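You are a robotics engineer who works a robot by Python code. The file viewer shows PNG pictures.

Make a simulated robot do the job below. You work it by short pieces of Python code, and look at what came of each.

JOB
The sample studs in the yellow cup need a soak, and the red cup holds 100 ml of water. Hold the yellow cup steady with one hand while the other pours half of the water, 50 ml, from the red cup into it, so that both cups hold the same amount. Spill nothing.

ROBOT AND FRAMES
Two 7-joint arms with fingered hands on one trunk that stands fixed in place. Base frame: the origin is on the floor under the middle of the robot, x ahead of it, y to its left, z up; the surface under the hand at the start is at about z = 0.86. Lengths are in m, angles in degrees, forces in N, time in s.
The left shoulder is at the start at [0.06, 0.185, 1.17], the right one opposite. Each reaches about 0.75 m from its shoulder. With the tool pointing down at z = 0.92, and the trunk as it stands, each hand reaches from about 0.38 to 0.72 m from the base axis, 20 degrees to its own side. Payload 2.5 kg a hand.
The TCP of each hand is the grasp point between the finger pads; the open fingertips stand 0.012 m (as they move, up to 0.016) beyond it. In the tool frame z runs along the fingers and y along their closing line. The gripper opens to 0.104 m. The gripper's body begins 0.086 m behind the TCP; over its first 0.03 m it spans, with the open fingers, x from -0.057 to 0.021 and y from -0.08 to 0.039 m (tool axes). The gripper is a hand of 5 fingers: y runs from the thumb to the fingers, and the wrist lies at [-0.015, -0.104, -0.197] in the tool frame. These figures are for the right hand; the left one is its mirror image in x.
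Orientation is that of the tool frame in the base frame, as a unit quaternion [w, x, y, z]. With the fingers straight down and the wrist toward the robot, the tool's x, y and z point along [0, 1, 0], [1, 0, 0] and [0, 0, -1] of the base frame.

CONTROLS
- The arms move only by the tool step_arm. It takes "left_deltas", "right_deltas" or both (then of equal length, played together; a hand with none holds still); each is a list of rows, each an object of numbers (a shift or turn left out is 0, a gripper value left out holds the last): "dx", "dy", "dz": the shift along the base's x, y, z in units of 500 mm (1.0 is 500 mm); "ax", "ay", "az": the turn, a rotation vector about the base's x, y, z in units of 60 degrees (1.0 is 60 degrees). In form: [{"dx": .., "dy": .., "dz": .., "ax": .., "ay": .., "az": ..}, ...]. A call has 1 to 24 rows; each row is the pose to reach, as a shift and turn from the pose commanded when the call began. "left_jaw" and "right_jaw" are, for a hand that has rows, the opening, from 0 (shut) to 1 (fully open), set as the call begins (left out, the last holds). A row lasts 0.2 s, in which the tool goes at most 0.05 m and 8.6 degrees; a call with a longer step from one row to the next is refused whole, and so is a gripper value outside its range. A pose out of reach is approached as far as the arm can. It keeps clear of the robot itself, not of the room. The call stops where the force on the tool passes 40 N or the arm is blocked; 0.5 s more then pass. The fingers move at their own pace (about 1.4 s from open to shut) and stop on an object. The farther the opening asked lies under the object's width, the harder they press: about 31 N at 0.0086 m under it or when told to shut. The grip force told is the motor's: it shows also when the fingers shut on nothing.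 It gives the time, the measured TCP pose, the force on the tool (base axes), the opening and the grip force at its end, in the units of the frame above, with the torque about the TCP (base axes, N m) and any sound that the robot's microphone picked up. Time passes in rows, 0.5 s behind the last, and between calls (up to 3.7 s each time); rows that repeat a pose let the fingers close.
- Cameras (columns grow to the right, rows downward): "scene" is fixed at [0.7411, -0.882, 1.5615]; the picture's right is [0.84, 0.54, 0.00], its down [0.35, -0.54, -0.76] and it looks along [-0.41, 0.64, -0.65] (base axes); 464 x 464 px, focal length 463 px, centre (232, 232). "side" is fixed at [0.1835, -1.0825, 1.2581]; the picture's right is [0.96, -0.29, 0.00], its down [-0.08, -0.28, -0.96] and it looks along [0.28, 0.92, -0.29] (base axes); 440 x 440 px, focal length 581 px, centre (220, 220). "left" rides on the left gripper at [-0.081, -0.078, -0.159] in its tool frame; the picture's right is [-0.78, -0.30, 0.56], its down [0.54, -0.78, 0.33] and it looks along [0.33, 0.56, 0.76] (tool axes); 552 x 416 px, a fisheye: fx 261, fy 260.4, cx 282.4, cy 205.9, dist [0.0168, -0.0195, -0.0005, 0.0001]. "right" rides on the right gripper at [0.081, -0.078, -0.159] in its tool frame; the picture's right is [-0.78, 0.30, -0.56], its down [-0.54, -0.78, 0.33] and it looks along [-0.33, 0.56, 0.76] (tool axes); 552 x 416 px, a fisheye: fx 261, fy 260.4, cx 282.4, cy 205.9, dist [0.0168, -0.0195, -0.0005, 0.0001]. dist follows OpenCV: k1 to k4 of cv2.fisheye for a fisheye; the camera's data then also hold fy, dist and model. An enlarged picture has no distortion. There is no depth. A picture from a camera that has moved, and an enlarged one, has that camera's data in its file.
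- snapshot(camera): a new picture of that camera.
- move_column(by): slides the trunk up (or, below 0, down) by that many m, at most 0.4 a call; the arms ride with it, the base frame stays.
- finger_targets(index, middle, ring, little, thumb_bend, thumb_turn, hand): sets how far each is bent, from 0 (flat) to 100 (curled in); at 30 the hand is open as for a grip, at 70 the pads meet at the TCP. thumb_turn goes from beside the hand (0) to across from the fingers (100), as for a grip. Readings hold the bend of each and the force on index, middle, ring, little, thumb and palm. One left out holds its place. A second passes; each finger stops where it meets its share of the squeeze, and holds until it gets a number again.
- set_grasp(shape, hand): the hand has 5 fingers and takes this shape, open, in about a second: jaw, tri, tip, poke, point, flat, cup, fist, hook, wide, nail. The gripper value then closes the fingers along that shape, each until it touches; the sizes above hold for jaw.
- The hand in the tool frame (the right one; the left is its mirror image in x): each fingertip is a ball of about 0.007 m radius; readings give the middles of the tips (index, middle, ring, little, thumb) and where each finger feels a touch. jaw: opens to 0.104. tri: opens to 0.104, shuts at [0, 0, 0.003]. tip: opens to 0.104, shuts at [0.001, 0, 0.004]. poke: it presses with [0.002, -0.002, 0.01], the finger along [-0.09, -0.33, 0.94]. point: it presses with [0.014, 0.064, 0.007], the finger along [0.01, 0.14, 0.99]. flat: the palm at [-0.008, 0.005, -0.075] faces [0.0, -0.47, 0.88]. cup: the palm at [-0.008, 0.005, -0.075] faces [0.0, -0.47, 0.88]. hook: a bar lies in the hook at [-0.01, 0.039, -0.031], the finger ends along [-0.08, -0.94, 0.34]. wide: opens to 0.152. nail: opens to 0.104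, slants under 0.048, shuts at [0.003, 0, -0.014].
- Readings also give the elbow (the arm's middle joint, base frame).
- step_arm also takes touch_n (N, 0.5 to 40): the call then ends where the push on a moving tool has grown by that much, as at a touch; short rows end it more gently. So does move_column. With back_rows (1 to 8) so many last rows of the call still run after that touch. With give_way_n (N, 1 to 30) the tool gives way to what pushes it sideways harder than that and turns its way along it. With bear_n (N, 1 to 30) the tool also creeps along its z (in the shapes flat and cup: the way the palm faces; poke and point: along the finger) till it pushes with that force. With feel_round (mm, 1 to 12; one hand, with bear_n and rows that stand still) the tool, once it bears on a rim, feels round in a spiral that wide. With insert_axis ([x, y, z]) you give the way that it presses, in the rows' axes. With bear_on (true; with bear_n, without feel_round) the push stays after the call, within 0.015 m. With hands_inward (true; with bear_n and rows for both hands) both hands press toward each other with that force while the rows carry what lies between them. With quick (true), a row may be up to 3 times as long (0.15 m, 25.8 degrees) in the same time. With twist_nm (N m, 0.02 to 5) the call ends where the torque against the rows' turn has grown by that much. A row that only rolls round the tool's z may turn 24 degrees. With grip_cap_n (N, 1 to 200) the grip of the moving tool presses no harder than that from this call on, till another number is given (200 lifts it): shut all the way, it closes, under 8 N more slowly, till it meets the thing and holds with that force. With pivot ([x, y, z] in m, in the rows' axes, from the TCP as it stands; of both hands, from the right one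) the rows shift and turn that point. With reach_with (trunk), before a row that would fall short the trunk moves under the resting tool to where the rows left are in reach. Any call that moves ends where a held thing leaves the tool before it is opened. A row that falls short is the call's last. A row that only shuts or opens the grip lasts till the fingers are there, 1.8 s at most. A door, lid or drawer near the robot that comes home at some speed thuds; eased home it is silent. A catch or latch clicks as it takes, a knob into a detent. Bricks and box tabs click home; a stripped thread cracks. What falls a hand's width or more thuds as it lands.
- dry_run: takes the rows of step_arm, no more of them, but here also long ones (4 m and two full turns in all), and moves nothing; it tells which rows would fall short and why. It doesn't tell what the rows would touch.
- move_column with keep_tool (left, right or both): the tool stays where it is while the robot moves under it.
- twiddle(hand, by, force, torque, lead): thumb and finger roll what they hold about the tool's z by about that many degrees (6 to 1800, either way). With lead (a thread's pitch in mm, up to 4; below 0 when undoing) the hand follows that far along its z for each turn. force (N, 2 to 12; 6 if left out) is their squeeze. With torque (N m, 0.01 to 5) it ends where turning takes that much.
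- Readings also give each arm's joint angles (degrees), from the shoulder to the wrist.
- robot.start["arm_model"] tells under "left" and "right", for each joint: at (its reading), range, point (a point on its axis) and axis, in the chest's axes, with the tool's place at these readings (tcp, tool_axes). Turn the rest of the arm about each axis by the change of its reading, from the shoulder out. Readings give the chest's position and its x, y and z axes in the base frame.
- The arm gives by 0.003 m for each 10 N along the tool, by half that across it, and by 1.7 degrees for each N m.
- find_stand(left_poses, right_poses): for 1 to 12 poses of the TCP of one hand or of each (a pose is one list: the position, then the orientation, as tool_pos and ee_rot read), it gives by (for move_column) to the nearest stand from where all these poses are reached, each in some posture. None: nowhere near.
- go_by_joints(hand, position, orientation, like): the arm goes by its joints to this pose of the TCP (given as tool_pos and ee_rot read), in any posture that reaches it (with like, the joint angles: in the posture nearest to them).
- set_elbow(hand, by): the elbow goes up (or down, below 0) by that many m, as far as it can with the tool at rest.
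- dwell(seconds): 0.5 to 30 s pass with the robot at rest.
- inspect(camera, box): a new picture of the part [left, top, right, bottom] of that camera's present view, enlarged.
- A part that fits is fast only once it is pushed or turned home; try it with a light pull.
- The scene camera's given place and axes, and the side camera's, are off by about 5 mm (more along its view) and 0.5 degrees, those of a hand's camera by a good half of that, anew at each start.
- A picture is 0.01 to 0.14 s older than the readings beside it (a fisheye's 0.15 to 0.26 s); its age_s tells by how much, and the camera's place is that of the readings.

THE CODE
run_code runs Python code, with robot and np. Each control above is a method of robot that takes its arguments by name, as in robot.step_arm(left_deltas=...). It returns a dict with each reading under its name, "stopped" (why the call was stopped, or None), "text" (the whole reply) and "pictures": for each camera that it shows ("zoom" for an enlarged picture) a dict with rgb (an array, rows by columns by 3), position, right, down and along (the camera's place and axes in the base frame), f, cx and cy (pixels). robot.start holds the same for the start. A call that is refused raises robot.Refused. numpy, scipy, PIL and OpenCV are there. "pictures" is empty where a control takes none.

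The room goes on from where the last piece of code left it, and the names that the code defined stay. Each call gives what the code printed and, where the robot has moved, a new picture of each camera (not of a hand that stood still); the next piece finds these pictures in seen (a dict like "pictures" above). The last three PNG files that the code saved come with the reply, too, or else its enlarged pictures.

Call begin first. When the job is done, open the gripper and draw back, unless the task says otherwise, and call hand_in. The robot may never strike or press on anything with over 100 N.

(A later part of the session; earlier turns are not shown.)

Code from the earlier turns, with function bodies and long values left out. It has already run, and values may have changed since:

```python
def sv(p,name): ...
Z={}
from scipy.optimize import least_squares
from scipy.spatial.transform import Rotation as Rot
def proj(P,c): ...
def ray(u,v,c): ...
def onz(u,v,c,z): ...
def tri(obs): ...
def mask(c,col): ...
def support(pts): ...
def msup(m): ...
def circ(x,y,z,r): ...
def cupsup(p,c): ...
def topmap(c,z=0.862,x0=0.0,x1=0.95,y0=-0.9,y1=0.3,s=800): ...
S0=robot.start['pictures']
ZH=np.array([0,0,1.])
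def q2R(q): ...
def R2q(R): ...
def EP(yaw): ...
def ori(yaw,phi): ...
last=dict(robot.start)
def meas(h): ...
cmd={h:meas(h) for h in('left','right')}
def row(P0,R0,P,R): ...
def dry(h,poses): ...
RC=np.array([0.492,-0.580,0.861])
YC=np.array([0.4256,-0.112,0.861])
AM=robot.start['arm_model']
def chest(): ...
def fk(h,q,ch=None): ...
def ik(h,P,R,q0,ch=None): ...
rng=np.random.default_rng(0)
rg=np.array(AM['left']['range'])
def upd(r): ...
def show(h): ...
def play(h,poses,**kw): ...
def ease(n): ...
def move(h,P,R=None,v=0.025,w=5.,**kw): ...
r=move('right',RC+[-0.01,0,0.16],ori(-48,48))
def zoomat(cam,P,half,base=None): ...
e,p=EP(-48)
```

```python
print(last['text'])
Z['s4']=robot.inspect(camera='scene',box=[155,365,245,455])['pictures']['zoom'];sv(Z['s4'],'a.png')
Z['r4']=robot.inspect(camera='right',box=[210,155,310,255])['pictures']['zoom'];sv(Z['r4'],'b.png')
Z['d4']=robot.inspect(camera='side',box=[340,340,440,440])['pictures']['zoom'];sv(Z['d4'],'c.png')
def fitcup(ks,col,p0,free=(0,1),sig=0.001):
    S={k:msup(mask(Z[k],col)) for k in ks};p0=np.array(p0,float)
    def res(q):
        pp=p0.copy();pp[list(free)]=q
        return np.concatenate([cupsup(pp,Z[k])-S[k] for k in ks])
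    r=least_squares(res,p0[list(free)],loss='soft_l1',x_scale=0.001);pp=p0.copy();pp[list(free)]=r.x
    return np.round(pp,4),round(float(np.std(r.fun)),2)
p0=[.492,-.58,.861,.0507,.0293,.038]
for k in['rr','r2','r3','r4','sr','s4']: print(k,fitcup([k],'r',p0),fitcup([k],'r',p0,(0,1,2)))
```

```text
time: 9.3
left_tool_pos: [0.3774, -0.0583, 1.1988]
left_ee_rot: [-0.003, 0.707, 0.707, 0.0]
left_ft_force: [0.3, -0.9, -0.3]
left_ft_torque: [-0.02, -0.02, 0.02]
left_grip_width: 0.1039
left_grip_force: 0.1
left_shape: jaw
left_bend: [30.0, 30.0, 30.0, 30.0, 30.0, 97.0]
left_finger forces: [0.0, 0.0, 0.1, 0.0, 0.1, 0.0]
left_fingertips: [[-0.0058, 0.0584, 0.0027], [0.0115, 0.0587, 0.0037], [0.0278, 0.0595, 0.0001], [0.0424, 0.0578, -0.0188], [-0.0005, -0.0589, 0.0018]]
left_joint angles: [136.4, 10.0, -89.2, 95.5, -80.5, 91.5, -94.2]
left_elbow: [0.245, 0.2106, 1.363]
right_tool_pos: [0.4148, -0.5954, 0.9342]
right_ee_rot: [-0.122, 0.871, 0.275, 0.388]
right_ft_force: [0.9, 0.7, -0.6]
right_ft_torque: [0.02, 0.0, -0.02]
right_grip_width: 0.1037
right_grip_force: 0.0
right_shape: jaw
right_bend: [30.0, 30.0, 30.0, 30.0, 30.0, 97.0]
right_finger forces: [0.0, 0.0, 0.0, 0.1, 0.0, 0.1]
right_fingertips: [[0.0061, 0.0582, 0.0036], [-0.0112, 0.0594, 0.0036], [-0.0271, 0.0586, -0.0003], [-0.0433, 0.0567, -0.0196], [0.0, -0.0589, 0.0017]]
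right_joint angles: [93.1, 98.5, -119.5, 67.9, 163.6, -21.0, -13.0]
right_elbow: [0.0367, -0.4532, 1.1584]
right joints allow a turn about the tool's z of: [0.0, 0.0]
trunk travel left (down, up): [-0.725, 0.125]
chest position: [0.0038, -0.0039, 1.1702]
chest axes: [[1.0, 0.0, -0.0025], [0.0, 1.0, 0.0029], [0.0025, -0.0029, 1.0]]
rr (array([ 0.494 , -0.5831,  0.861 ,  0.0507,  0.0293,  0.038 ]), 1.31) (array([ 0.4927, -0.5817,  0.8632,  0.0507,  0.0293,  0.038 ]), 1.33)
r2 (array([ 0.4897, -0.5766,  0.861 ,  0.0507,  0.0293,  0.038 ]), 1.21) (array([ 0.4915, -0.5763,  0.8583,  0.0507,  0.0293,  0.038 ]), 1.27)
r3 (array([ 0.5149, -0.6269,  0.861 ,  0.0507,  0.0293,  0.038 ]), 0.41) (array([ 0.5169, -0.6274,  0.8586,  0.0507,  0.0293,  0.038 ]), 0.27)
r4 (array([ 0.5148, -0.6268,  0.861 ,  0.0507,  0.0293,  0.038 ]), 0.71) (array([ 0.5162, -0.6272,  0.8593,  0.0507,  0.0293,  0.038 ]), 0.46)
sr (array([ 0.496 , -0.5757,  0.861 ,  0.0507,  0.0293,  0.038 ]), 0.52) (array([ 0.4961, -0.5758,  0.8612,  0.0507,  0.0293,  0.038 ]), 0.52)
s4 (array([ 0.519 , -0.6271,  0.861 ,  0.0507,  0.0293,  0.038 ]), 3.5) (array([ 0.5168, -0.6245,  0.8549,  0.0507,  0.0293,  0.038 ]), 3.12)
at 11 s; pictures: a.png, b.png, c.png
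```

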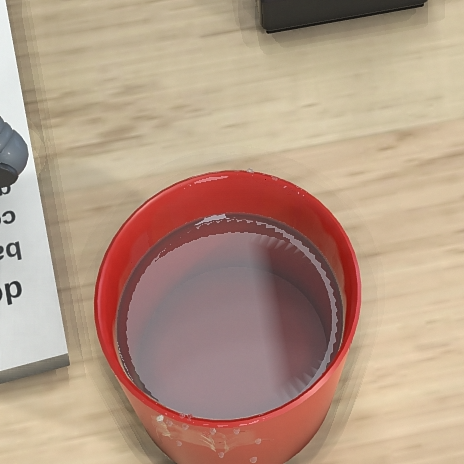

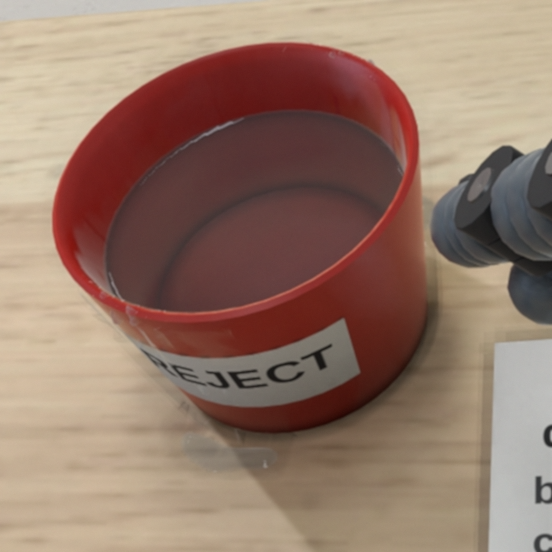

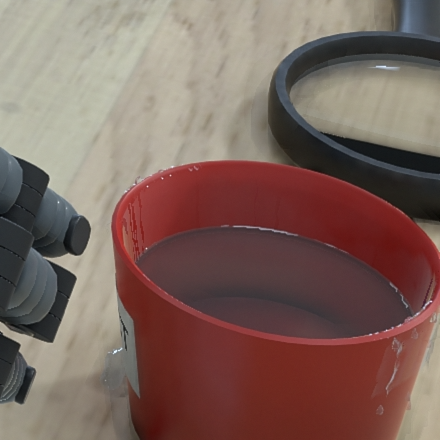

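```python
from scipy.ndimage import map_coordinates,gaussian_filter
CUP=dict(h=.0507,rb=.0293,rt=.038,wall=.0016)
def rin(z): return CUP['rb']+(CUP['rt']-CUP['rb'])*z/CUP['h']-CUP['wall']
def level(k,pp,lo=0.012,hi=0.046,span=50,draw=None,chan='sat'):
    c=Z[k];im=np.asarray(c['rgb']).astype(float)
    sat=gaussian_filter((im.max(2)-im.min(2))/(im.max(2)+1),0.8)
    d=pp[:2]-c['position'][:2];a0=np.arctan2(d[1],d[0]);A=a0+np.radians(np.linspace(-span,span,41))
    hs=np.arange(lo,hi,0.0001);prof=[]
    for h in hs:
        uv=proj(np.c_[pp[0]+rin(h)*np.cos(A),pp[1]+rin(h)*np.sin(A),np.full_like(A,pp[2]+h)],c)-.5
        prof.append(map_coordinates(sat,[uv[:,1],uv[:,0]],order=1))
    prof=np.array(prof);g=np.gradient(gaussian_filter(prof,(2,0)),axis=0)
    each=hs[np.argmax(g,0)]
    return round(float(np.median(each))*1000,2),np.round(np.percentile(each,[20,80])*1000,2)
for k in['dr','sr','rr','r2','r3','r4']:
    pp,e_=fitcup([k],'r',p0,(0,1,2));print(k,pp,e_,level(k,pp,lo=0.028))
qa=np.array([59.5,95.6,-83.0,57.1,165.2,-36.7,-14.6]);qb=np.array([93.1,98.5,-119.5,67.9,163.6,-21.0,-13.0])
for s in np.linspace(0,1,6): print(round(s,1),np.round(fk('right',qa+s*(qb-qa))[0],3))
for j in range(7):
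    q=(qa+qb)/2;q2=q.copy();q2[j]+=0.2*(qb-qa)[j];print('joint',j+1,'20% lead ->',np.round(fk('right',q2)[0]-fk('right',q)[0],3))
```

```text
dr [ 0.4978 -0.5818  0.8557  0.0507  0.0293  0.038 ] 0.73 (35.0, array([34.9, 35.2]))
sr [ 0.4961 -0.5758  0.8612  0.0507  0.0293  0.038 ] 0.52 (34.5, array([34.3, 34.6]))
rr [ 0.4927 -0.5817  0.8632  0.0507  0.0293  0.038 ] 1.33 (34.8, array([34.7, 34.9]))
r2 [ 0.4915 -0.5763  0.8583  0.0507  0.0293  0.038 ] 1.27 (34.5, array([34.3, 34.8]))
r3 [ 0.5169 -0.6274  0.8586  0.0507  0.0293  0.038 ] 0.27 (34.7, array([34.6, 34.8]))
r4 [ 0.5162 -0.6272  0.8593  0.0507  0.0293  0.038 ] 0.46 (34.6, array([34.5, 34.7]))
0.0 [ 0.415 -0.603  0.981]
0.2 [ 0.415 -0.604  0.974]
0.4 [ 0.414 -0.604  0.965]
0.6 [ 0.413 -0.602  0.956]
0.8 [ 0.413 -0.599  0.946]
1.0 [ 0.413 -0.594  0.935]
joint 1 20% lead -> [ 0.022 -0.     0.043]
joint 2 20% lead -> [-0.004 -0.004  0.001]
joint 3 20% lead -> [-0.031  0.002 -0.049]
joint 4 20% lead -> [ 0.005  0.016 -0.002]
joint 5 20% lead -> [-0.    -0.    -0.001]
joint 6 20% lead -> [ 0.002 -0.012  0.002]
joint 7 20% lead -> [0. 0. 0.]
at 11 s; pictures: none, as the robot has not moved
```

```python
def column(by,**kw):
    r=upd(robot.move_column(by=by,**kw))
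    for h in cmd: cmd[h]=meas(h)
    return r
r=column(0.11);show('right');show('left');print(last['chest position'])
def oncone(u,v,c,pp):
    d=ray(u,v,c);ts=np.arange(0.05,1.5,0.0001);P=c['position']+ts[:,None]*d
    z=P[:,2]-pp[2];rr_=np.hypot(P[:,0]-pp[0],P[:,1]-pp[1]);ok=(rr_<pp[4]+(pp[5]-pp[4])*z/pp[3])&(z<pp[3])
    Q=P[np.argmax(ok)];return round(np.degrees(np.arctan2(Q[1]-pp[1],Q[0]-pp[0])),1),round(Q[2]-pp[2],4)
print('label end before',oncone(325,374,Z['rr'],fitcup(['rr'],'r',p0,(0,1,2))[0]),oncone(363,309,Z['r2'],fitcup(['r2'],'r',p0,(0,1,2))[0]),'after',oncone(346,319,Z['r4'],fitcup(['r4'],'r',p0,(0,1,2))[0]))
RC0=np.array([0.4915,-0.578,0.860]);RC=np.array([0.516,-0.627,0.860])
def family(h,P,R,ch,n=14):
    rg=np.array(AM[h]['range']);out=[]
    for j3 in np.linspace(-130,10,n):
        def f(x):
            q=np.insert(x,2,j3);p,r,_=fk(h,q,ch);return np.r_[(p-P)*1000,np.degrees(Rot.from_matrix(r@R.T).as_rotvec())*3]
        x0=np.delete(out[-1][0],2) if out else np.array([80,70,60,150,-30,0.])
        r=least_squares(f,x0);q=np.insert(r.x,2,j3);out.append((q,np.linalg.norm(r.fun),fk(h,q,ch)[2][3]))
    for q,e_,el in out: print('   ',np.round(q).astype(int),round(e_,1),np.round(el,3))
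for cz in(1.17,1.09):
    ch=(np.array([0.003,-0.004,cz]),np.eye(3))
    print('chest',cz,'grasp');family('right',RC+[0,0,.036],ori(-66,48),ch,8)
    print(' pour start');family('right',YC+[0,-.06,.09],ori(0,48),ch,8)
    print(' pour end');family('right',YC+[0,-.05,.095],ori(0,-2),ch,8)
```

```text
right t 13.3 pos [ 0.4149 -0.5973  1.0436] err mm [0. 0. 0.] deg [0. 0. 0.] F [0.6, 0.4, 0.3] w 0.1037 gf 0.1 ff [0.0, 0.1, 0.0, 0.0, 0.1, 0.0] q [93.4, 98.6, -119.4, 68.0, 162.6, -21.1, -12.1] stopped None
left t 13.3 pos [ 0.3786 -0.0589  1.3055] err mm [0. 0. 0.] deg [0. 0. 0.] F [0.1, 0.2, 0.4] w 0.1039 gf 0.1 ff [0.0, 0.0, 0.1, 0.1, 0.0, 0.1] q [136.2, 10.0, -89.0, 95.4, -80.7, 91.6, -94.2] stopped None
[0.0036, -0.0041, 1.2795]
label end before (np.float64(174.2), np.float64(0.0335)) (np.float64(173.5), np.float64(0.0345)) after (np.float64(177.9), np.float64(0.0358))
chest 1.17 grasp
    [  78   67 -130   34  212  -19  -28] 0.0 [ 0.175 -0.429  1.133]
    [  69   69 -110   34  188  -17  -16] 0.0 [ 0.166 -0.431  1.124]
    [ 60  69 -90  34 166 -18  -4] 0.0 [ 0.159 -0.432  1.114]
    [ 51  69 -70  34 145 -19   6] 0.0 [ 0.154 -0.431  1.104]
    [ 42  67 -50  34 125 -22  14] 0.0 [ 0.151 -0.429  1.091]
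    [ 36  64 -30  34 107 -26  18] 0.0 [ 0.15  -0.424  1.077]
    [ 32  59 -10  34  89 -31  20] 0.0 [ 0.153 -0.416  1.062]
    [ 32  53  10  34  71 -37  18] 0.0 [ 0.163 -0.405  1.047]
 pour start
    [ 106   81 -130  116  119  -12   20] 0.0 [ 0.121 -0.45   1.175]
    [  88   82 -110  116  111  -15   26] 0.0 [ 0.116 -0.451  1.162]
    [ 69  83 -90 116 107 -17  29] 0.0 [ 0.112 -0.452  1.152]
    [ 51  82 -70 116 103 -20  31] 0.0 [ 0.108 -0.451  1.141]
    [ 33  81 -50 116 100 -23  33] 0.0 [ 0.103 -0.45   1.128]
    [ 16  77 -30 116  95 -28  35] 0.0 [ 0.097 -0.447  1.106]
    [  3  65 -10 116  87 -41  35] 0.0 [ 0.087 -0.431  1.057]
    [  3  37  10 116  73 -71  29] 0.0 [ 0.093 -0.352  0.959]
 pour end
    [ 121   50 -130  129   55  -61   89] 0.0 [ 0.225 -0.385  1.254]
    [ 104   56 -110  129   53  -71   81] 0.0 [ 0.222 -0.401  1.204]
    [ 86  58 -90 129  50 -79  74] 0.0 [ 0.22  -0.405  1.161]
    [ 69  56 -70 129  47 -87  68] 0.0 [ 0.217 -0.401  1.117]
    [ 52  50 -50 129  42 -95  59] 0.0 [ 0.213 -0.385  1.067]
    [  36   37  -30  129   32 -106   44] 0.0 [ 0.206 -0.342  1.004]
    [  26   11  -10  129    8 -117   14] 0.0 [ 0.195 -0.233  0.94 ]
    [  26  -25   10  129  -25 -111  -26] 0.0 [ 0.186 -0.076  0.958]
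chest 1.09 grasp
    [ 101   77 -130   48  149  -17   19] 0.0 [ 0.137 -0.446  1.094]
    [  88   79 -110   48  134  -19   28] 0.0 [ 0.132 -0.447  1.082]
    [ 74  79 -90  48 123 -21  33] 0.0 [ 0.129 -0.448  1.072]
    [ 61  79 -70  48 113 -24  37] 0.0 [ 0.127 -0.447  1.062]
    [ 48  77 -50  48 104 -27  39] 0.0 [ 0.125 -0.446  1.049]
    [ 37  74 -30  48  93 -31  40] 0.0 [ 0.126 -0.443  1.033]
    [ 31  68 -10  48  80 -38  40] 0.0 [ 0.131 -0.436  1.011]
    [ 31  59  10  48  63 -46  35] 0.0 [ 0.146 -0.421  0.985]
 pour start
    [ 124   85 -130  120  109  -27   38] 0.0 [ 0.1   -0.454  1.102]
    [ 105   86 -110  120  107  -29   39] 0.0 [ 0.099 -0.454  1.094]
    [ 86  86 -90 120 106 -30  40] 0.0 [ 0.099 -0.454  1.088]
    [ 67  86 -70 120 104 -32  41] 0.0 [ 0.099 -0.454  1.082]
    [ 48  85 -50 120 103 -34  42] 0.0 [ 0.098 -0.454  1.074]
    [ 29  82 -30 120 100 -37  43] 0.0 [ 0.098 -0.453  1.06 ]
    [ 15  74 -10 120  94 -46  45] 0.0 [ 0.099 -0.445  1.022]
    [ 15  44  10 120  78 -78  42] 0.0 [ 0.129 -0.376  0.91 ]
 pour end
    [ 138   50 -130  127   75  -62   78] 0.0 [ 0.195 -0.382  1.22 ]
    [ 121   56 -110  127   71  -74   74] 0.0 [ 0.208 -0.399  1.172]
    [103  57 -90 127  67 -84  70] 0.0 [ 0.218 -0.403  1.129]
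    [ 86  56 -70 127  63 -93  66] 0.0 [ 0.228 -0.399  1.087]
    [  69   50  -50  127   57 -104   60] 0.0 [ 0.239 -0.383  1.038]
    [  54   37  -30  127   45 -118   48] 0.0 [ 0.252 -0.34   0.975]
    [  44   11  -10  127   14 -132   17] 0.0 [ 0.26  -0.233  0.913]
    [  44  -24   10  127  -33 -126  -30] 0.0 [ 0.247 -0.08   0.926]
at 13 s; pictures: scene, right, left, side
```

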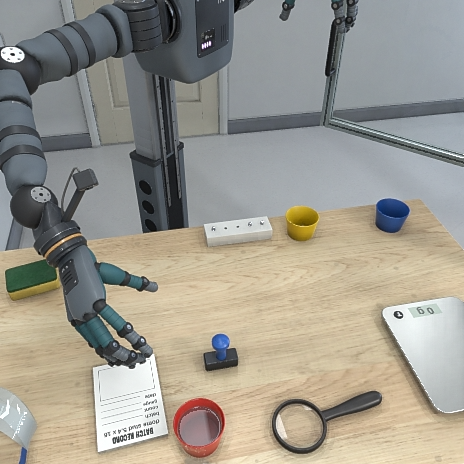

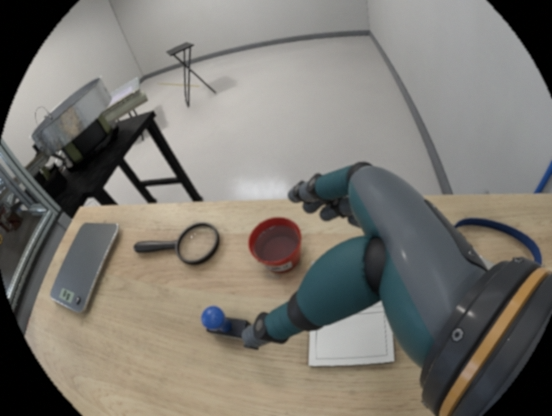

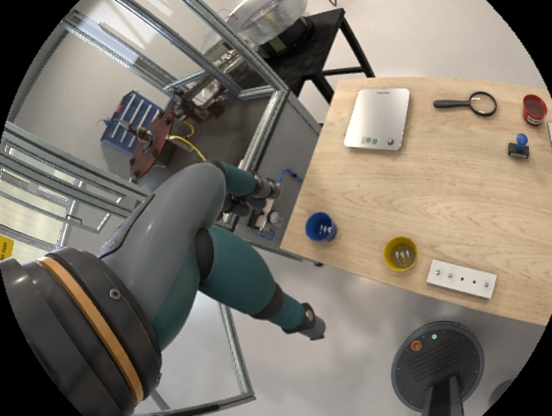

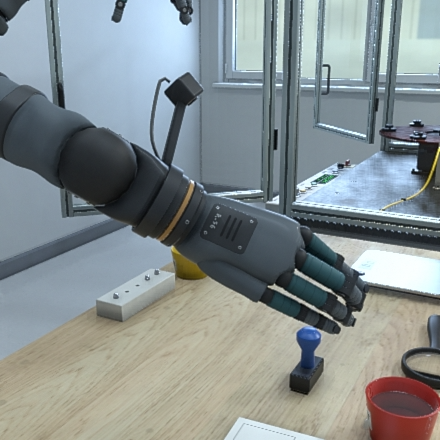

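```python
SPH=[((0.086,-0.086,-0.170),.03),((0.05,-0.08,-0.165),.02),((0.07,-0.10,-0.19),.025),((-0.015,-0.104,-0.197),.045),((-0.015,-0.06,-0.14),.042),((-0.017,-0.02,-0.105),.04),((-0.017,0.015,-0.085),.035),((0,-0.045,-0.08),.02),((0,-0.045,-0.04),.013),((0,-0.043,0),.01),((0.012,0.03,-0.07),.013),((0.008,0.045,-0.035),.011),((0.006,0.042,0),.009)]
def sph(h,P,R):
    m=np.array([1,1,1]) if h=='right' else np.array([-1,1,1])
    return np.array([P+R@(np.array(c)*m) for c,r in SPH]),np.array([r for c,r in SPH])
def gap(PL,RL,PR,RR):
    a,ra=sph('left',PL,RL);b,rb=sph('right',PR,RR)
    D=np.linalg.norm(a[:,None]-b[None],axis=2)-ra[:,None]-rb[None];i=np.unravel_index(D.argmin(),D.shape);return round(D.min(),3),(int(i[0]),int(i[1]))
def pourpose(yaw,phi,th,lip_p=-0.012,lip_h=0.076):
    e,p=EP(yaw);t=np.radians(th);a=np.sin(t)*p+np.cos(t)*ZH;r=np.cos(t)*p-np.sin(t)*ZH
    return YC+lip_p*p+lip_h*ZH-0.038*r-0.015*a,ori(yaw,phi-th)
ch=(np.array([0.003,-0.004,1.17]),np.eye(3))
for yl,fl in[(-35,-52),(-45,-52),(-45,-58),(-55,-55)]:
    print(yl,fl,[(yr,gap(YC+[0,0,.038],ori(yl,fl),*pourpose(yr,50,52))) for yr in(-30,-15,0,15)])
for yr in(-25,-10,5):
    print('yaw',yr)
    for th in(0,52):
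        print(' th',th);family('right',*pourpose(yr,50,th),ch,8)
```

```text
-35 -52 [(-30, (np.float64(0.009), (0, 0))), (-15, (np.float64(0.027), (0, 0))), (0, (np.float64(0.026), (11, 12))), (15, (np.float64(0.018), (11, 12)))]
-45 -52 [(-30, (np.float64(0.021), (0, 0))), (-15, (np.float64(0.03), (11, 12))), (0, (np.float64(0.02), (11, 12))), (15, (np.float64(0.014), (11, 12)))]
-45 -58 [(-30, (np.float64(0.04), (0, 0))), (-15, (np.float64(0.033), (11, 12))), (0, (np.float64(0.024), (11, 12))), (15, (np.float64(0.016), (11, 12)))]
-55 -55 [(-30, (np.float64(0.035), (11, 12))), (-15, (np.float64(0.025), (11, 12))), (0, (np.float64(0.017), (11, 12))), (15, (np.float64(0.013), (11, 12)))]
yaw -25
 th 0
    [  91   80 -130  135  167   37  -23] 0.0 [ 0.123 -0.45   1.16 ]
    [  72   82 -110  135  171   36  -29] 0.0 [ 0.113 -0.451  1.147]
    [ 54  82 -90 135 174  36 -34] 0.0 [ 0.106 -0.451  1.138]
    [ 35  82 -70 135 177  36 -39] 0.0 [ 0.099 -0.451  1.128]
    [ 16  80 -50 135 181  36 -45] 0.0 [ 0.09  -0.45   1.115]
    [ -1  75 -30 135 187  36 -55] 0.0 [ 0.076 -0.445  1.093]
    [-15  61 -10 135 201  40 -80] 0.0 [ 0.045 -0.422  1.039]
    [ -15   22   10  135  218   62 -127] 0.0 [ 0.014 -0.29   0.925]
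 th 52
    [ 123   37 -130  130   64  -77  120] 0.0 [ 0.258 -0.335  1.282]
    [ 105   44 -110  130   58  -91  112] 0.0 [ 0.261 -0.362  1.217]
    [  86   47  -90  130   52 -102  104] 0.0 [ 0.26  -0.369  1.159]
    [  68   44  -70  130   43 -112   95] 0.0 [ 0.254 -0.362  1.101]
    [  50   37  -50  130   30 -122   80] 0.0 [ 0.243 -0.335  1.037]
    [  34   19  -30  130    3 -129   51] 0.0 [ 0.219 -0.265  0.966]
    [  22  -15  -10  130  -37 -118    8] 0.0 [ 0.176 -0.116  0.936]
    [ 22 -51  10 130 -59 -89 -18] 0.0 [0.143 0.021 1.017]
yaw -10
 th 0
    [  96   80 -130  123  177   10  -37] 0.0 [ 0.122 -0.45   1.165]
    [  78   82 -110  123  194   11  -56] 0.0 [ 0.114 -0.451  1.153]
    [ 59  82 -90 123 205  11 -69] 0.0 [ 0.108 -0.452  1.143]
    [ 41  82 -70 123 215  13 -80] 0.0 [ 0.102 -0.451  1.133]
    [ 22  80 -50 123 224  15 -91] 0.0 [ 0.095 -0.45   1.12 ]
    [   5   76  -30  123  233   19 -104] 0.0 [ 0.085 -0.446  1.099]
    [  -8   64  -10  123  242   31 -121] 0.0 [ 0.064 -0.428  1.049]
    [  -8   32   10  123  241   61 -143] 0.0 [ 0.05  -0.334  0.943]
 th 52
    [ 122   45 -130  131   57  -69  102] 0.0 [ 0.239 -0.367  1.266]
    [ 104   52 -110  131   54  -80   94] 0.0 [ 0.238 -0.387  1.21 ]
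    [ 86  54 -90 131  50 -89  87] 0.0 [ 0.236 -0.392  1.16 ]
    [ 69  52 -70 131  45 -97  79] 0.0 [ 0.232 -0.387  1.111]
    [  51   45  -50  131   37 -107   68] 0.0 [ 0.226 -0.367  1.055]
    [  36   30  -30  131   22 -117   49] 0.0 [ 0.214 -0.314  0.987]
    [  25    1  -10  131  -10 -120   12] 0.0 [ 0.192 -0.186  0.934]
    [  25  -36   10  131  -40 -103  -25] 0.0 [ 0.171 -0.031  0.978]
yaw 5
 th 0
    [  98   74 -130  108  169  -13  -32] 0.0 [ 0.152 -0.441  1.172]
    [  82   76 -110  108  146  -15  -11] 0.0 [ 0.141 -0.444  1.152]
    [ 64  77 -90 108 132 -18   0] 0.0 [ 0.133 -0.445  1.136]
    [ 47  76 -70 108 121 -21   8] 0.0 [ 0.126 -0.444  1.12 ]
    [ 30  74 -50 108 112 -26  14] 0.0 [ 0.118 -0.441  1.099]
    [ 16  68 -30 108 103 -33  19] 0.0 [ 0.107 -0.433  1.068]
    [  6  54 -10 108  91 -48  22] 0.0 [ 0.096 -0.404  1.014]
    [  6  29  10 108  74 -74  18] 0.0 [ 0.103 -0.323  0.941]
 th 52
    [ 121   52 -130  128   56  -58   82] 0.0 [ 0.221 -0.388  1.253]
    [ 104   57 -110  128   54  -67   75] 0.0 [ 0.219 -0.403  1.204]
    [ 87  59 -90 128  52 -75  69] 0.0 [ 0.217 -0.407  1.162]
    [ 69  57 -70 128  49 -83  62] 0.0 [ 0.214 -0.403  1.12 ]
    [ 52  52 -50 128  44 -91  54] 0.0 [ 0.211 -0.389  1.072]
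    [  37   39  -30  128   35 -103   41] 0.0 [ 0.206 -0.348  1.009]
    [  27   13  -10  128   14 -115   13] 0.0 [ 0.198 -0.245  0.945]
    [  27  -22   10  128  -19 -113  -27] 0.0 [ 0.193 -0.09   0.955]
at 13 s; pictures: none, as the robot has not moved
```

```python
def ik3(h,P,R,j3,x0=(35,60,50,90,-35,15),ch=None):
    def f(x):
        q=np.insert(x,2,j3);p,r,_=fk(h,q,ch);return np.r_[(p-P)*1000,np.degrees(Rot.from_matrix(r@R.T).as_rotvec())*3]
    r=least_squares(f,np.array(x0,float));return np.insert(r.x,2,j3),np.linalg.norm(r.fun)
def joints(h,P,R,like):
    r=upd(robot.go_by_joints(hand=h,position=[float(x) for x in P],orientation=R2q(R),like=[float(x) for x in like]))
    cmd[h]=(np.array(P,float),R);show(h);return r
P=RC+[0,0,.036+.11+.09];R=ori(-68,50)
q,e_=ik3('right',P,R,-12);print(np.round(q),e_)
qa=np.array(last['right_joint angles'])
print([np.round(fk('right',qa+s*(q-qa))[0],3).tolist() for s in np.linspace(0,1,6)])
if e_<1 and min(fk('right',qa+s*(q-qa))[0][2] for s in np.linspace(0,1,21))>1.02:
    r=joints('right',P,R,q);print(r['text'])
```

```text
[ 28.  71. -12.  52.  81. -35.  47.] 2.8835400093325167e-12
[[0.413, -0.594, 1.045], [0.46, -0.587, 1.091], [0.499, -0.576, 1.118], [0.526, -0.574, 1.128], [0.534, -0.59, 1.122], [0.516, -0.627, 1.096]]
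right t 17.5 pos [ 0.515  -0.6274  1.0963] err mm [-1.  -0.4  0.3] deg [-0.08  0.09  0.23] F [-1.4, 0.2, -0.1] w 0.1037 gf 0.1 ff [0.0, 0.1, 0.0, 0.0, 0.1, 0.0] q [24.7, 71.9, -10.3, 54.1, 80.6, -34.1, 47.9] stopped None
time: 17.5
left_tool_pos: [0.3781, -0.0595, 1.3072]
left_ee_rot: [-0.003, 0.707, 0.707, 0.0]
left_ft_force: [-0.4, -0.3, -0.2]
left_ft_torque: [0.01, 0.01, 0.01]
left_grip_width: 0.1039
left_grip_force: 0.0
left_shape: jaw
left_bend: [30.0, 30.0, 30.0, 30.0, 30.0, 97.0]
left_finger forces: [0.1, 0.0, 0.1, 0.1, 0.0, 0.0]
left_fingertips: [[-0.0058, 0.0584, 0.0027], [0.0115, 0.0587, 0.0037], [0.0278, 0.0595, 0.0001], [0.0424, 0.0578, -0.0188], [-0.0005, -0.0589, 0.0018]]
left_joint angles: [136.3, 10.0, -89.3, 96.0, -80.6, 91.3, -93.8]
left_elbow: [0.2476, 0.2119, 1.4772]
right_tool_pos: [0.515, -0.6274, 1.0963]
right_ee_rot: [-0.081, 0.89, 0.175, 0.414]
right_ft_force: [-1.4, 0.2, -0.1]
right_ft_torque: [0.02, -0.02, 0.0]
right_grip_width: 0.1037
right_grip_force: 0.1
right_shape: jaw
right_bend: [30.0, 30.0, 30.0, 30.0, 30.0, 97.0]
right_finger forces: [0.0, 0.1, 0.0, 0.0, 0.1, 0.0]
right_fingertips: [[0.0061, 0.0582, 0.0036], [-0.0112, 0.0594, 0.0036], [-0.0271, 0.0586, -0.0003], [-0.0433, 0.0567, -0.0196], [0.0, -0.0589, 0.0017]]
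right_joint angles: [24.7, 71.9, -10.3, 54.1, 80.6, -34.1, 47.9]
right_elbow: [0.1135, -0.438, 1.2128]
trunk travel left (down, up): [-0.835, 0.015]
chest position: [0.0036, -0.0043, 1.2815]
chest axes: [[1.0, 0.0, -0.003], [0.0, 1.0, 0.0029], [0.003, -0.0029, 1.0]]
at 18 s; pictures: scene, right, side
```

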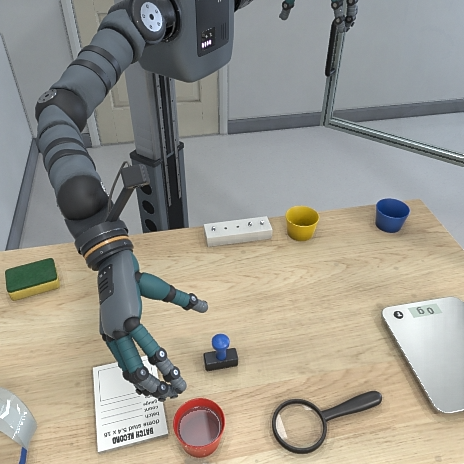

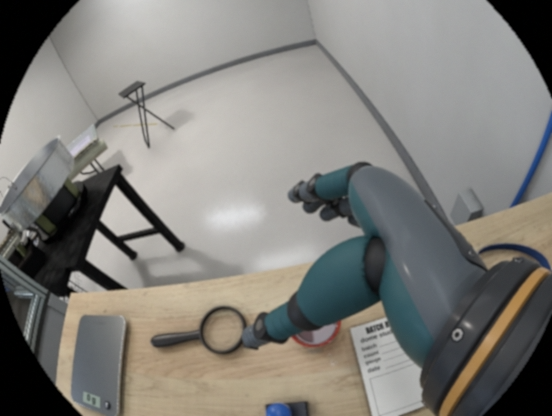

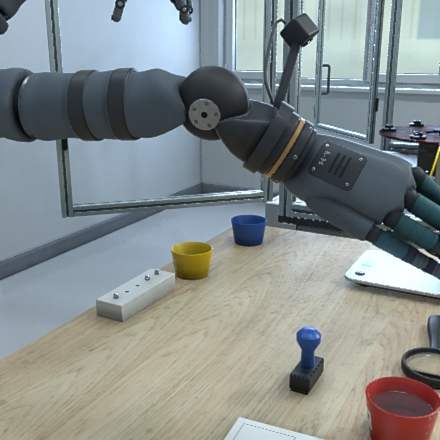

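```python
P=YC+[0.0,0.02,.038+.11+.14];R=ori(-35,-55)
qa=np.array(last['left_joint angles'])
for j3 in(-50,-35,-20):
    q,e_=ik3('left',P,R,j3,x0=(45,10,80,80,-60,5));print(np.round(q),round(e_,2),np.round(fk('left',q)[2][3],3))
q,e_=ik3('left',P,R,-35,x0=(45,10,80,80,-60,5))
for s in np.linspace(0,1,11):
    p_,r_,pts=fk('left',qa+s*(q-qa));print(round(s,1),np.round(p_,3),np.round(pts[3],3),np.round(pts[5],3))
```

```text
[ 57.  25. -50.  95.  91. -59.  35.] 0.0 [0.279 0.285 1.157]
[ 49.  16. -35.  95.  81. -71.  34.] 0.0 [0.268 0.248 1.12 ]
[ 42.   4. -20.  95.  68. -86.  30.] 0.0 [0.255 0.195 1.093]
0.0 [ 0.375 -0.058  1.308] [0.247 0.21  1.476] [ 0.271 -0.043  1.506]
0.1 [ 0.303 -0.141  1.296] [0.273 0.213 1.447] [ 0.289 -0.038  1.493]
0.2 [ 0.245 -0.199  1.348] [0.295 0.217 1.414] [ 0.308 -0.03   1.48 ]
0.3 [ 0.239 -0.223  1.435] [0.311 0.22  1.378] [ 0.328 -0.02   1.464]
0.4 [ 0.294 -0.215  1.509] [0.322 0.224 1.341] [ 0.349 -0.008  1.445]
0.5 [ 0.389 -0.188  1.532] [0.327 0.228 1.302] [0.37  0.006 1.423]
0.6 [ 0.485 -0.157  1.489] [0.327 0.231 1.263] [0.39  0.023 1.397]
0.7 [ 0.545 -0.133  1.397] [0.32  0.236 1.224] [0.408 0.042 1.366]
0.8 [ 0.549 -0.118  1.289] [0.308 0.24  1.187] [0.423 0.062 1.331]
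0.9 [ 0.502 -0.108  1.2  ] [0.291 0.244 1.152] [0.433 0.084 1.292]
1.0 [ 0.426 -0.092  1.149] [0.268 0.248 1.12 ] [0.438 0.107 1.25 ]
at 18 s; pictures: none, as the robot has not moved
```

```python
try:
    r=joints('left',P,R,q);print(r['text'])
except robot.Refused as ex: print('refused',ex)
```

```text
left t 22.6 pos [ 0.4275 -0.092   1.1474] err mm [ 1.9  0.  -1.6] deg [ 0.02 -0.07 -0.06] F [-0.1, 0.2, -0.3] w 0.104 gf 0.1 ff [0.0, 0.0, 0.0, 0.1, 0.0, 0.0] q [61.1, 28.2, -56.0, 95.4, 95.3, -53.8, 34.8] stopped None
time: 22.6
left_tool_pos: [0.4275, -0.092, 1.1474]
left_ee_rot: [0.213, 0.787, 0.409, -0.409]
left_ft_force: [-0.1, 0.2, -0.3]
left_ft_torque: [0.0, 0.02, 0.02]
left_grip_width: 0.104
left_grip_force: 0.1
left_shape: jaw
left_bend: [30.0, 30.0, 30.0, 30.0, 30.0, 97.0]
left_finger forces: [0.0, 0.0, 0.0, 0.1, 0.0, 0.0]
left_fingertips: [[-0.0058, 0.0584, 0.0027], [0.0115, 0.0587, 0.0037], [0.0278, 0.0595, 0.0001], [0.0424, 0.0578, -0.0188], [-0.0005, -0.0589, 0.0018]]
left_joint angles: [61.1, 28.2, -56.0, 95.4, 95.3, -53.8, 34.8]
left_elbow: [0.2806, 0.2976, 1.1744]
right_tool_pos: [0.5154, -0.6271, 1.0965]
right_ee_rot: [-0.081, 0.889, 0.174, 0.415]
right_ft_force: [0.4, -0.5, -0.7]
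right_ft_torque: [0.01, 0.01, -0.01]
right_grip_width: 0.1037
right_grip_force: 0.1
right_shape: jaw
right_bend: [30.0, 30.0, 30.0, 30.0, 30.0, 97.0]
right_finger forces: [0.0, 0.1, 0.0, 0.0, 0.0, 0.0]
right_fingertips: [[0.0061, 0.0582, 0.0036], [-0.0112, 0.0594, 0.0036], [-0.0271, 0.0586, -0.0003], [-0.0433, 0.0567, -0.0196], [0.0, -0.0589, 0.0017]]
right_joint angles: [24.8, 72.0, -10.2, 54.1, 80.8, -34.3, 47.8]
right_elbow: [0.1159, -0.4405, 1.2102]
trunk travel left (down, up): [-0.835, 0.015]
chest position: [0.0028, -0.003, 1.2808]
chest axes: [[1.0, 0.0, -0.0035], [0.0, 1.0, 0.0023], [0.0035, -0.0023, 1.0]]
at 23 s; pictures: scene, left, side
```

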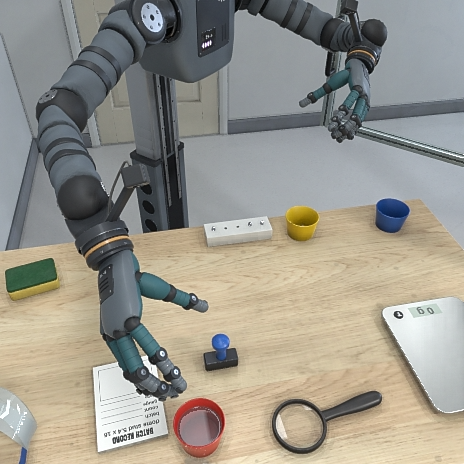

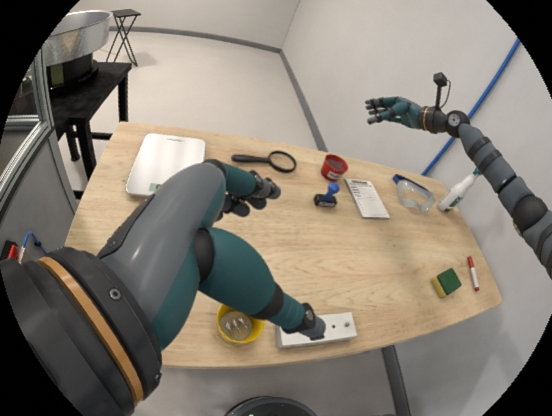

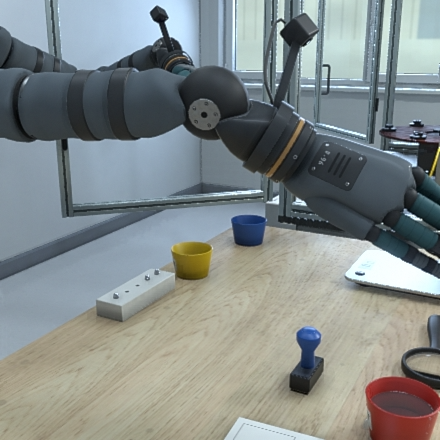

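```python
DZ=np.array([0,0,0.11])
def mv(h,P,R=None,v=0.012,w=2.5,**kw): return move(h,P,R,v=v,w=w,**kw)
mv('right',RC+[0,0,.036]+DZ+[0,0,.045],ori(-68,50));show('right')
mv('right',RC+[0,0,.036]+DZ,ori(-68,50),v=0.008);show('right')
mv('right',RC+[0,0,.13]+DZ,ori(-68,50),v=0.008);show('right')
WP=[([0.535,-0.53,0.99],-48),([0.535,-0.42,0.99],-27),([0.51,-0.32,0.99],-8),([0.46,-0.24,0.99],8)]
for P,y in WP:
    mv('right',np.array(P)+DZ,ori(y,50));show('right');print(last['right_elbow'])
    q=last['right_joint angles']
    if q[1]>82 or abs(q[5])<12: break
```

```text
right t 24.3 pos [ 0.5158 -0.6252  1.05  ] err mm [-0.2  1.8 -1. ] deg [-0.01 -0.05  0.14] F [-0.4, -0.5, -1.0] w 0.1037 gf 0.1 ff [0.0, 0.0, 0.1, 0.1, 0.1, 0.1] q [23.8, 66.5, -9.1, 48.7, 83.2, -30.3, 39.9] stopped None
right t 26.3 pos [ 0.5152 -0.6262  1.0047] err mm [-0.8  0.8 -1.3] deg [-0.01 -0.05  0.14] F [-0.3, 0.3, -0.6] w 0.1037 gf 0.0 ff [0.0, 0.0, 0.0, 0.0, 0.0, 0.1] q [26.2, 59.8, -6.8, 39.8, 87.5, -28.3, 26.0] stopped None
right t 30.5 pos [ 0.5167 -0.6286  1.1002] err mm [ 0.7 -1.6  0.2] deg [-0.01 -0.05  0.14] F [0.4, 0.0, -0.3] w 0.1037 gf 0.1 ff [0.0, 0.0, 0.1, 0.0, 0.0, 0.0] q [25.1, 71.5, -8.4, 54.0, 79.3, -35.7, 47.6] stopped None
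right t 33.5 pos [ 0.5354 -0.5288  1.1   ] err mm [0.4 1.2 0. ] deg [ 0.18 -0.04  0.12] F [-0.2, 0.3, -1.0] w 0.1037 gf 0.0 ff [0.0, 0.1, 0.0, 0.0, 0.0, 0.1] q [22.6, 68.4, -4.1, 62.1, 91.2, -43.4, 30.4] stopped None
[0.1173, -0.4339, 1.1938]
right t 37.4 pos [ 0.5354 -0.4189  1.1007] err mm [0.4 1.1 0.7] deg [-0.02 -0.08 -0.11] F [-0.7, 0.0, 0.3] w 0.1037 gf 0.1 ff [0.0, 0.0, 0.1, 0.0, 0.0, 0.0] q [23.8, 64.9, -5.6, 70.7, 98.5, -51.9, 19.3] stopped None
[0.1255, -0.4315, 1.1812]
right t 40.5 pos [ 0.5091 -0.3183  1.1003] err mm [-0.9  1.7  0.3] deg [ 0.09  0.13 -0.17] F [0.1, 0.1, 0.1] w 0.1037 gf 0.0 ff [0.1, 0.1, 0.0, 0.0, 0.1, 0.0] q [24.0, 61.6, -7.0, 80.5, 102.3, -60.1, 14.0] stopped None
[0.1297, -0.4208, 1.1703]
right t 43.5 pos [ 0.4594 -0.2388  1.0995] err mm [-0.6  1.2 -0.5] deg [0.15 0.01 0.05] F [-0.6, 0.7, -0.4] w 0.1037 gf 0.0 ff [0.0, 0.0, 0.0, 0.0, 0.1, 0.0] q [20.4, 61.0, -8.0, 92.3, 107.3, -64.1, 10.8] stopped None
[0.126, -0.4229, 1.1627]
at 43 s; pictures: scene, right, side
```

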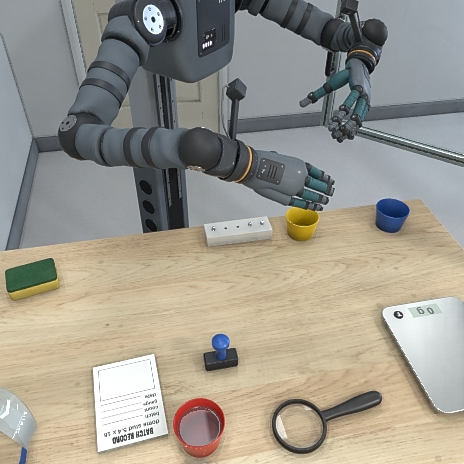

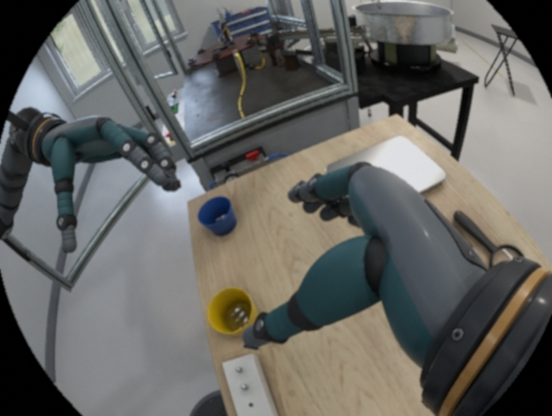

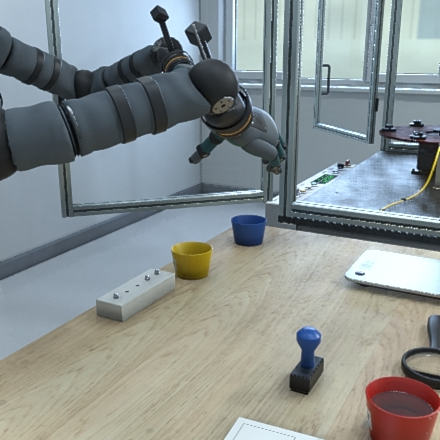

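```python
YC=np.array([0.4256,-0.112,0.860])
YAW=8;PHI=50
def pourpose2(th,yaw=YAW,clear=0.008,dz=0.015):
    e,p=EP(yaw);t=np.radians(th);a=np.sin(t)*p+np.cos(t)*ZH;r=np.cos(t)*p-np.sin(t)*ZH
    cp=np.interp(th,[0,22,50,60],[-0.022,-0.024,-0.033,-0.037])
    corner=YC+cp*p+(0.051+clear)*ZH
    base=corner-0.0293*r
    return base+(0.0507-dz)*a,ori(yaw,PHI-th),base+0.0507*a+0.038*r
for th in(0,22,35,48,55):
    P,R,lip=pourpose2(th);print(th,np.round(P,3),np.round(lip-YC,3),[gap(YC+[0,0,.038],ori(yl,-55),P,R) for yl in(-35,-45)])
mv('left',YC+[0,0,.038+.06]+DZ,ori(-40,-55));show('left')
mv('left',YC+[0,0,.038]+DZ,ori(-40,-55),v=0.008);show('left');print(last['left_elbow'])
```

```text
0 [ 0.433 -0.163  0.955] [ 0.002 -0.013  0.11 ] [(np.float64(0.029), (11, 12)), (np.float64(0.024), (11, 12))]
22 [ 0.431 -0.149  0.963] [-0.     0.003  0.103] [(np.float64(0.026), (11, 12)), (np.float64(0.023), (11, 12))]
35 [ 0.43  -0.143  0.965] [-0.001  0.008  0.096] [(np.float64(0.024), (11, 12)), (np.float64(0.019), (10, 12))]
48 [ 0.429 -0.137  0.965] [-0.002  0.011  0.086] [(np.float64(0.02), (10, 12)), (np.float64(0.013), (10, 12))]
55 [ 0.429 -0.134  0.963] [-0.002  0.011  0.081] [(np.float64(0.017), (10, 12)), (np.float64(0.01), (10, 12))]
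left t 46.7 pos [ 0.4265 -0.1124  1.0683] err mm [ 0.9 -0.4  0.3] deg [-0.06  0.42 -0.31] F [0.1, -0.8, -0.1] w 0.104 gf 0.1 ff [0.0, 0.0, 0.0, 0.1, 0.1, 0.0] q [53.4, 21.3, -57.5, 83.5, 97.9, -53.3, 17.0] stopped None
left t 49.5 pos [ 0.4247 -0.1119  1.0077] err mm [-0.9  0.1 -0.3] deg [-0.06  0.42 -0.31] F [0.7, 0.0, 0.3] w 0.104 gf 0.1 ff [0.0, 0.1, 0.1, 0.1, 0.1, 0.0] q [47.1, 18.4, -57.3, 75.8, 98.6, -51.5, 5.9] stopped None
[0.2596, 0.2547, 1.1127]
at 49 s; pictures: scene, left, side
```

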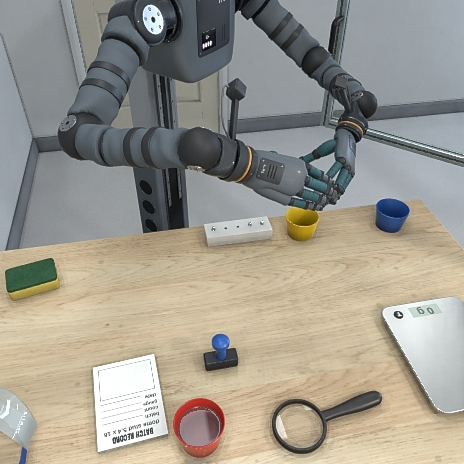

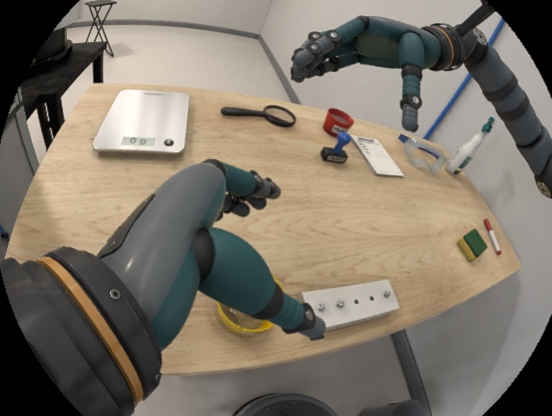

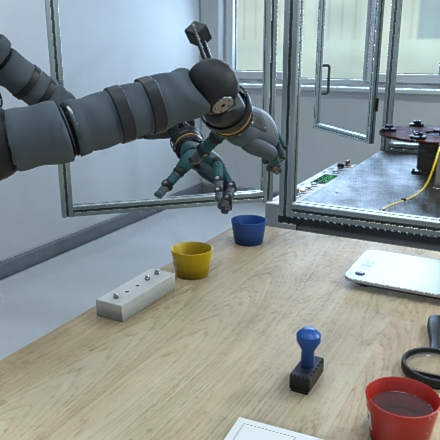

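```python
for yl,fl in[(-15,-58),(-20,-55),(-25,-55),(-25,-58),(-30,-58)]:
    print(yl,fl,[[(float(g),i) for g,i in [gap(YC+[0,0,.037],ori(yl,fl),*pourpose2(th,yaw=yr)[:2])]] for yr in(0,8) for th in (48,55)])
```

```text
-15 -58 [[(0.034, (11, 12))], [(0.021, (0, 0))], [(0.03, (11, 12))], [(0.027, (11, 12))]]
-20 -55 [[(0.03, (11, 12))], [(0.019, (0, 0))], [(0.027, (11, 12))], [(0.024, (11, 12))]]
-25 -55 [[(0.028, (11, 12))], [(0.025, (11, 12))], [(0.025, (11, 12))], [(0.022, (11, 12))]]
-25 -58 [[(0.03, (11, 12))], [(0.027, (11, 12))], [(0.027, (11, 12))], [(0.024, (11, 12))]]
-30 -58 [[(0.028, (11, 12))], [(0.025, (11, 12))], [(0.025, (11, 12))], [(0.023, (11, 12))]]
at 49 s; pictures: none, as the robot has not moved
```

```python
RL=ori(-25,-55)
mv('left',YC+[0,0,.037]+DZ,RL,left_jaw=0.68);show('left')
def hold(h,n=3,**kw): return play(h,[cmd[h]]*n,**kw)
hold('right',3,right_jaw=0.68)
P,R,_=pourpose2(0);mv('right',P+DZ+[0,0,.02],R,v=0.008);mv('right',P+DZ,R,v=0.006);show('right')
th0=0
for th1 in(22,38,48,54):
    n=int(np.ceil((th1-th0)/1.2))+2
    play('right',[(pourpose2(t)[0]+DZ,pourpose2(t)[1]) for t in th0+(th1-th0)*ease(n)],touch_n=4) if False else play('right',[(pourpose2(t)[0]+DZ,pourpose2(t)[1]) for t in th0+(th1-th0)*ease(n)])
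    show('right');th0=th1
    if last['stopped']:break
show('left')
sv(zoomat('scene',YC+DZ+[0,0,.13],95),'a.png');sv(zoomat('side',YC+DZ+[0,0,.13],105),'b.png')
```

```text
left t 51.7 pos [ 0.425  -0.1114  1.0078] err mm [-0.6  0.6  0.8] deg [ 0.16 -0.01 -0.05] F [-0.4, 0.5, 0.4] w 0.0688 gf 0.1 ff [0.0, 0.0, 0.0, 0.0, 0.0, 0.1] q [42.5, 25.6, -60.8, 92.7, 76.1, -36.5, 35.4] stopped None
right t 58.8 pos [ 0.4347 -0.163   1.0648] err mm [ 2.  -0.2  0.1] deg [ 0.15  0.08 -0.09] F [-0.5, -0.3, 0.5] w 0.0714 gf 0.0 ff [0.1, 0.0, 0.1, 0.1, 0.0, 0.0] q [11.6, 58.7, -11.9, 108.2, 96.3, -51.1, 22.1] stopped None
right t 63.3 pos [ 0.4306 -0.15    1.0733] err mm [-0.3 -0.6  0.2] deg [-0.05  0.3  -0.15] F [0.3, -0.2, -0.5] w 0.0714 gf 0.0 ff [0.0, 0.1, 0.0, 0.0, 0.0, 0.0] q [28.3, 59.5, -23.9, 121.2, 68.9, -64.8, 43.2] stopped None
right t 66.8 pos [ 0.4295 -0.1415  1.0753] err mm [-0.3  0.5  0.1] deg [ 0.06 -0.17 -0.11] F [-0.4, 0.0, 0.2] w 0.0714 gf 0.0 ff [0.0, 0.0, 0.0, 0.0, 0.1, 0.1] q [40.9, 52.6, -34.3, 126.7, 53.8, -82.6, 49.1] stopped None
right t 69.4 pos [ 0.4279 -0.137   1.0744] err mm [-1.2  0.2 -0.3] deg [ 0.45 -0.11 -0.05] F [0.2, 0.9, 0.1] w 0.0714 gf 0.1 ff [0.1, 0.1, 0.0, 0.0, 0.0, 0.1] q [47.3, 47.1, -41.6, 128.7, 45.5, -93.3, 50.4] stopped None
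right t 70.8 pos [ 0.4288 -0.1344  1.0738] err mm [0.  0.3 0.1] deg [ 0.18  0.05 -0.05] F [0.4, -0.1, -0.2] w 0.0714 gf 0.1 ff [0.0, 0.0, 0.0, 0.1, 0.0, 0.0] q [50.7, 43.4, -46.4, 128.8, 40.7, -99.4, 50.5] stopped None
left t 70.8 pos [ 0.4264 -0.1123  1.0066] err mm [ 0.8 -0.3 -0.4] deg [ 0.16 -0.01 -0.05] F [-0.4, 0.6, 0.0] w 0.0688 gf 0.0 ff [0.1, 0.1, 0.0, 0.0, 0.0, 0.0] q [42.6, 25.5, -60.8, 92.7, 76.0, -36.5, 35.5] stopped None
at 71 s; pictures: scene, right, left, side, a.png, b.png
```

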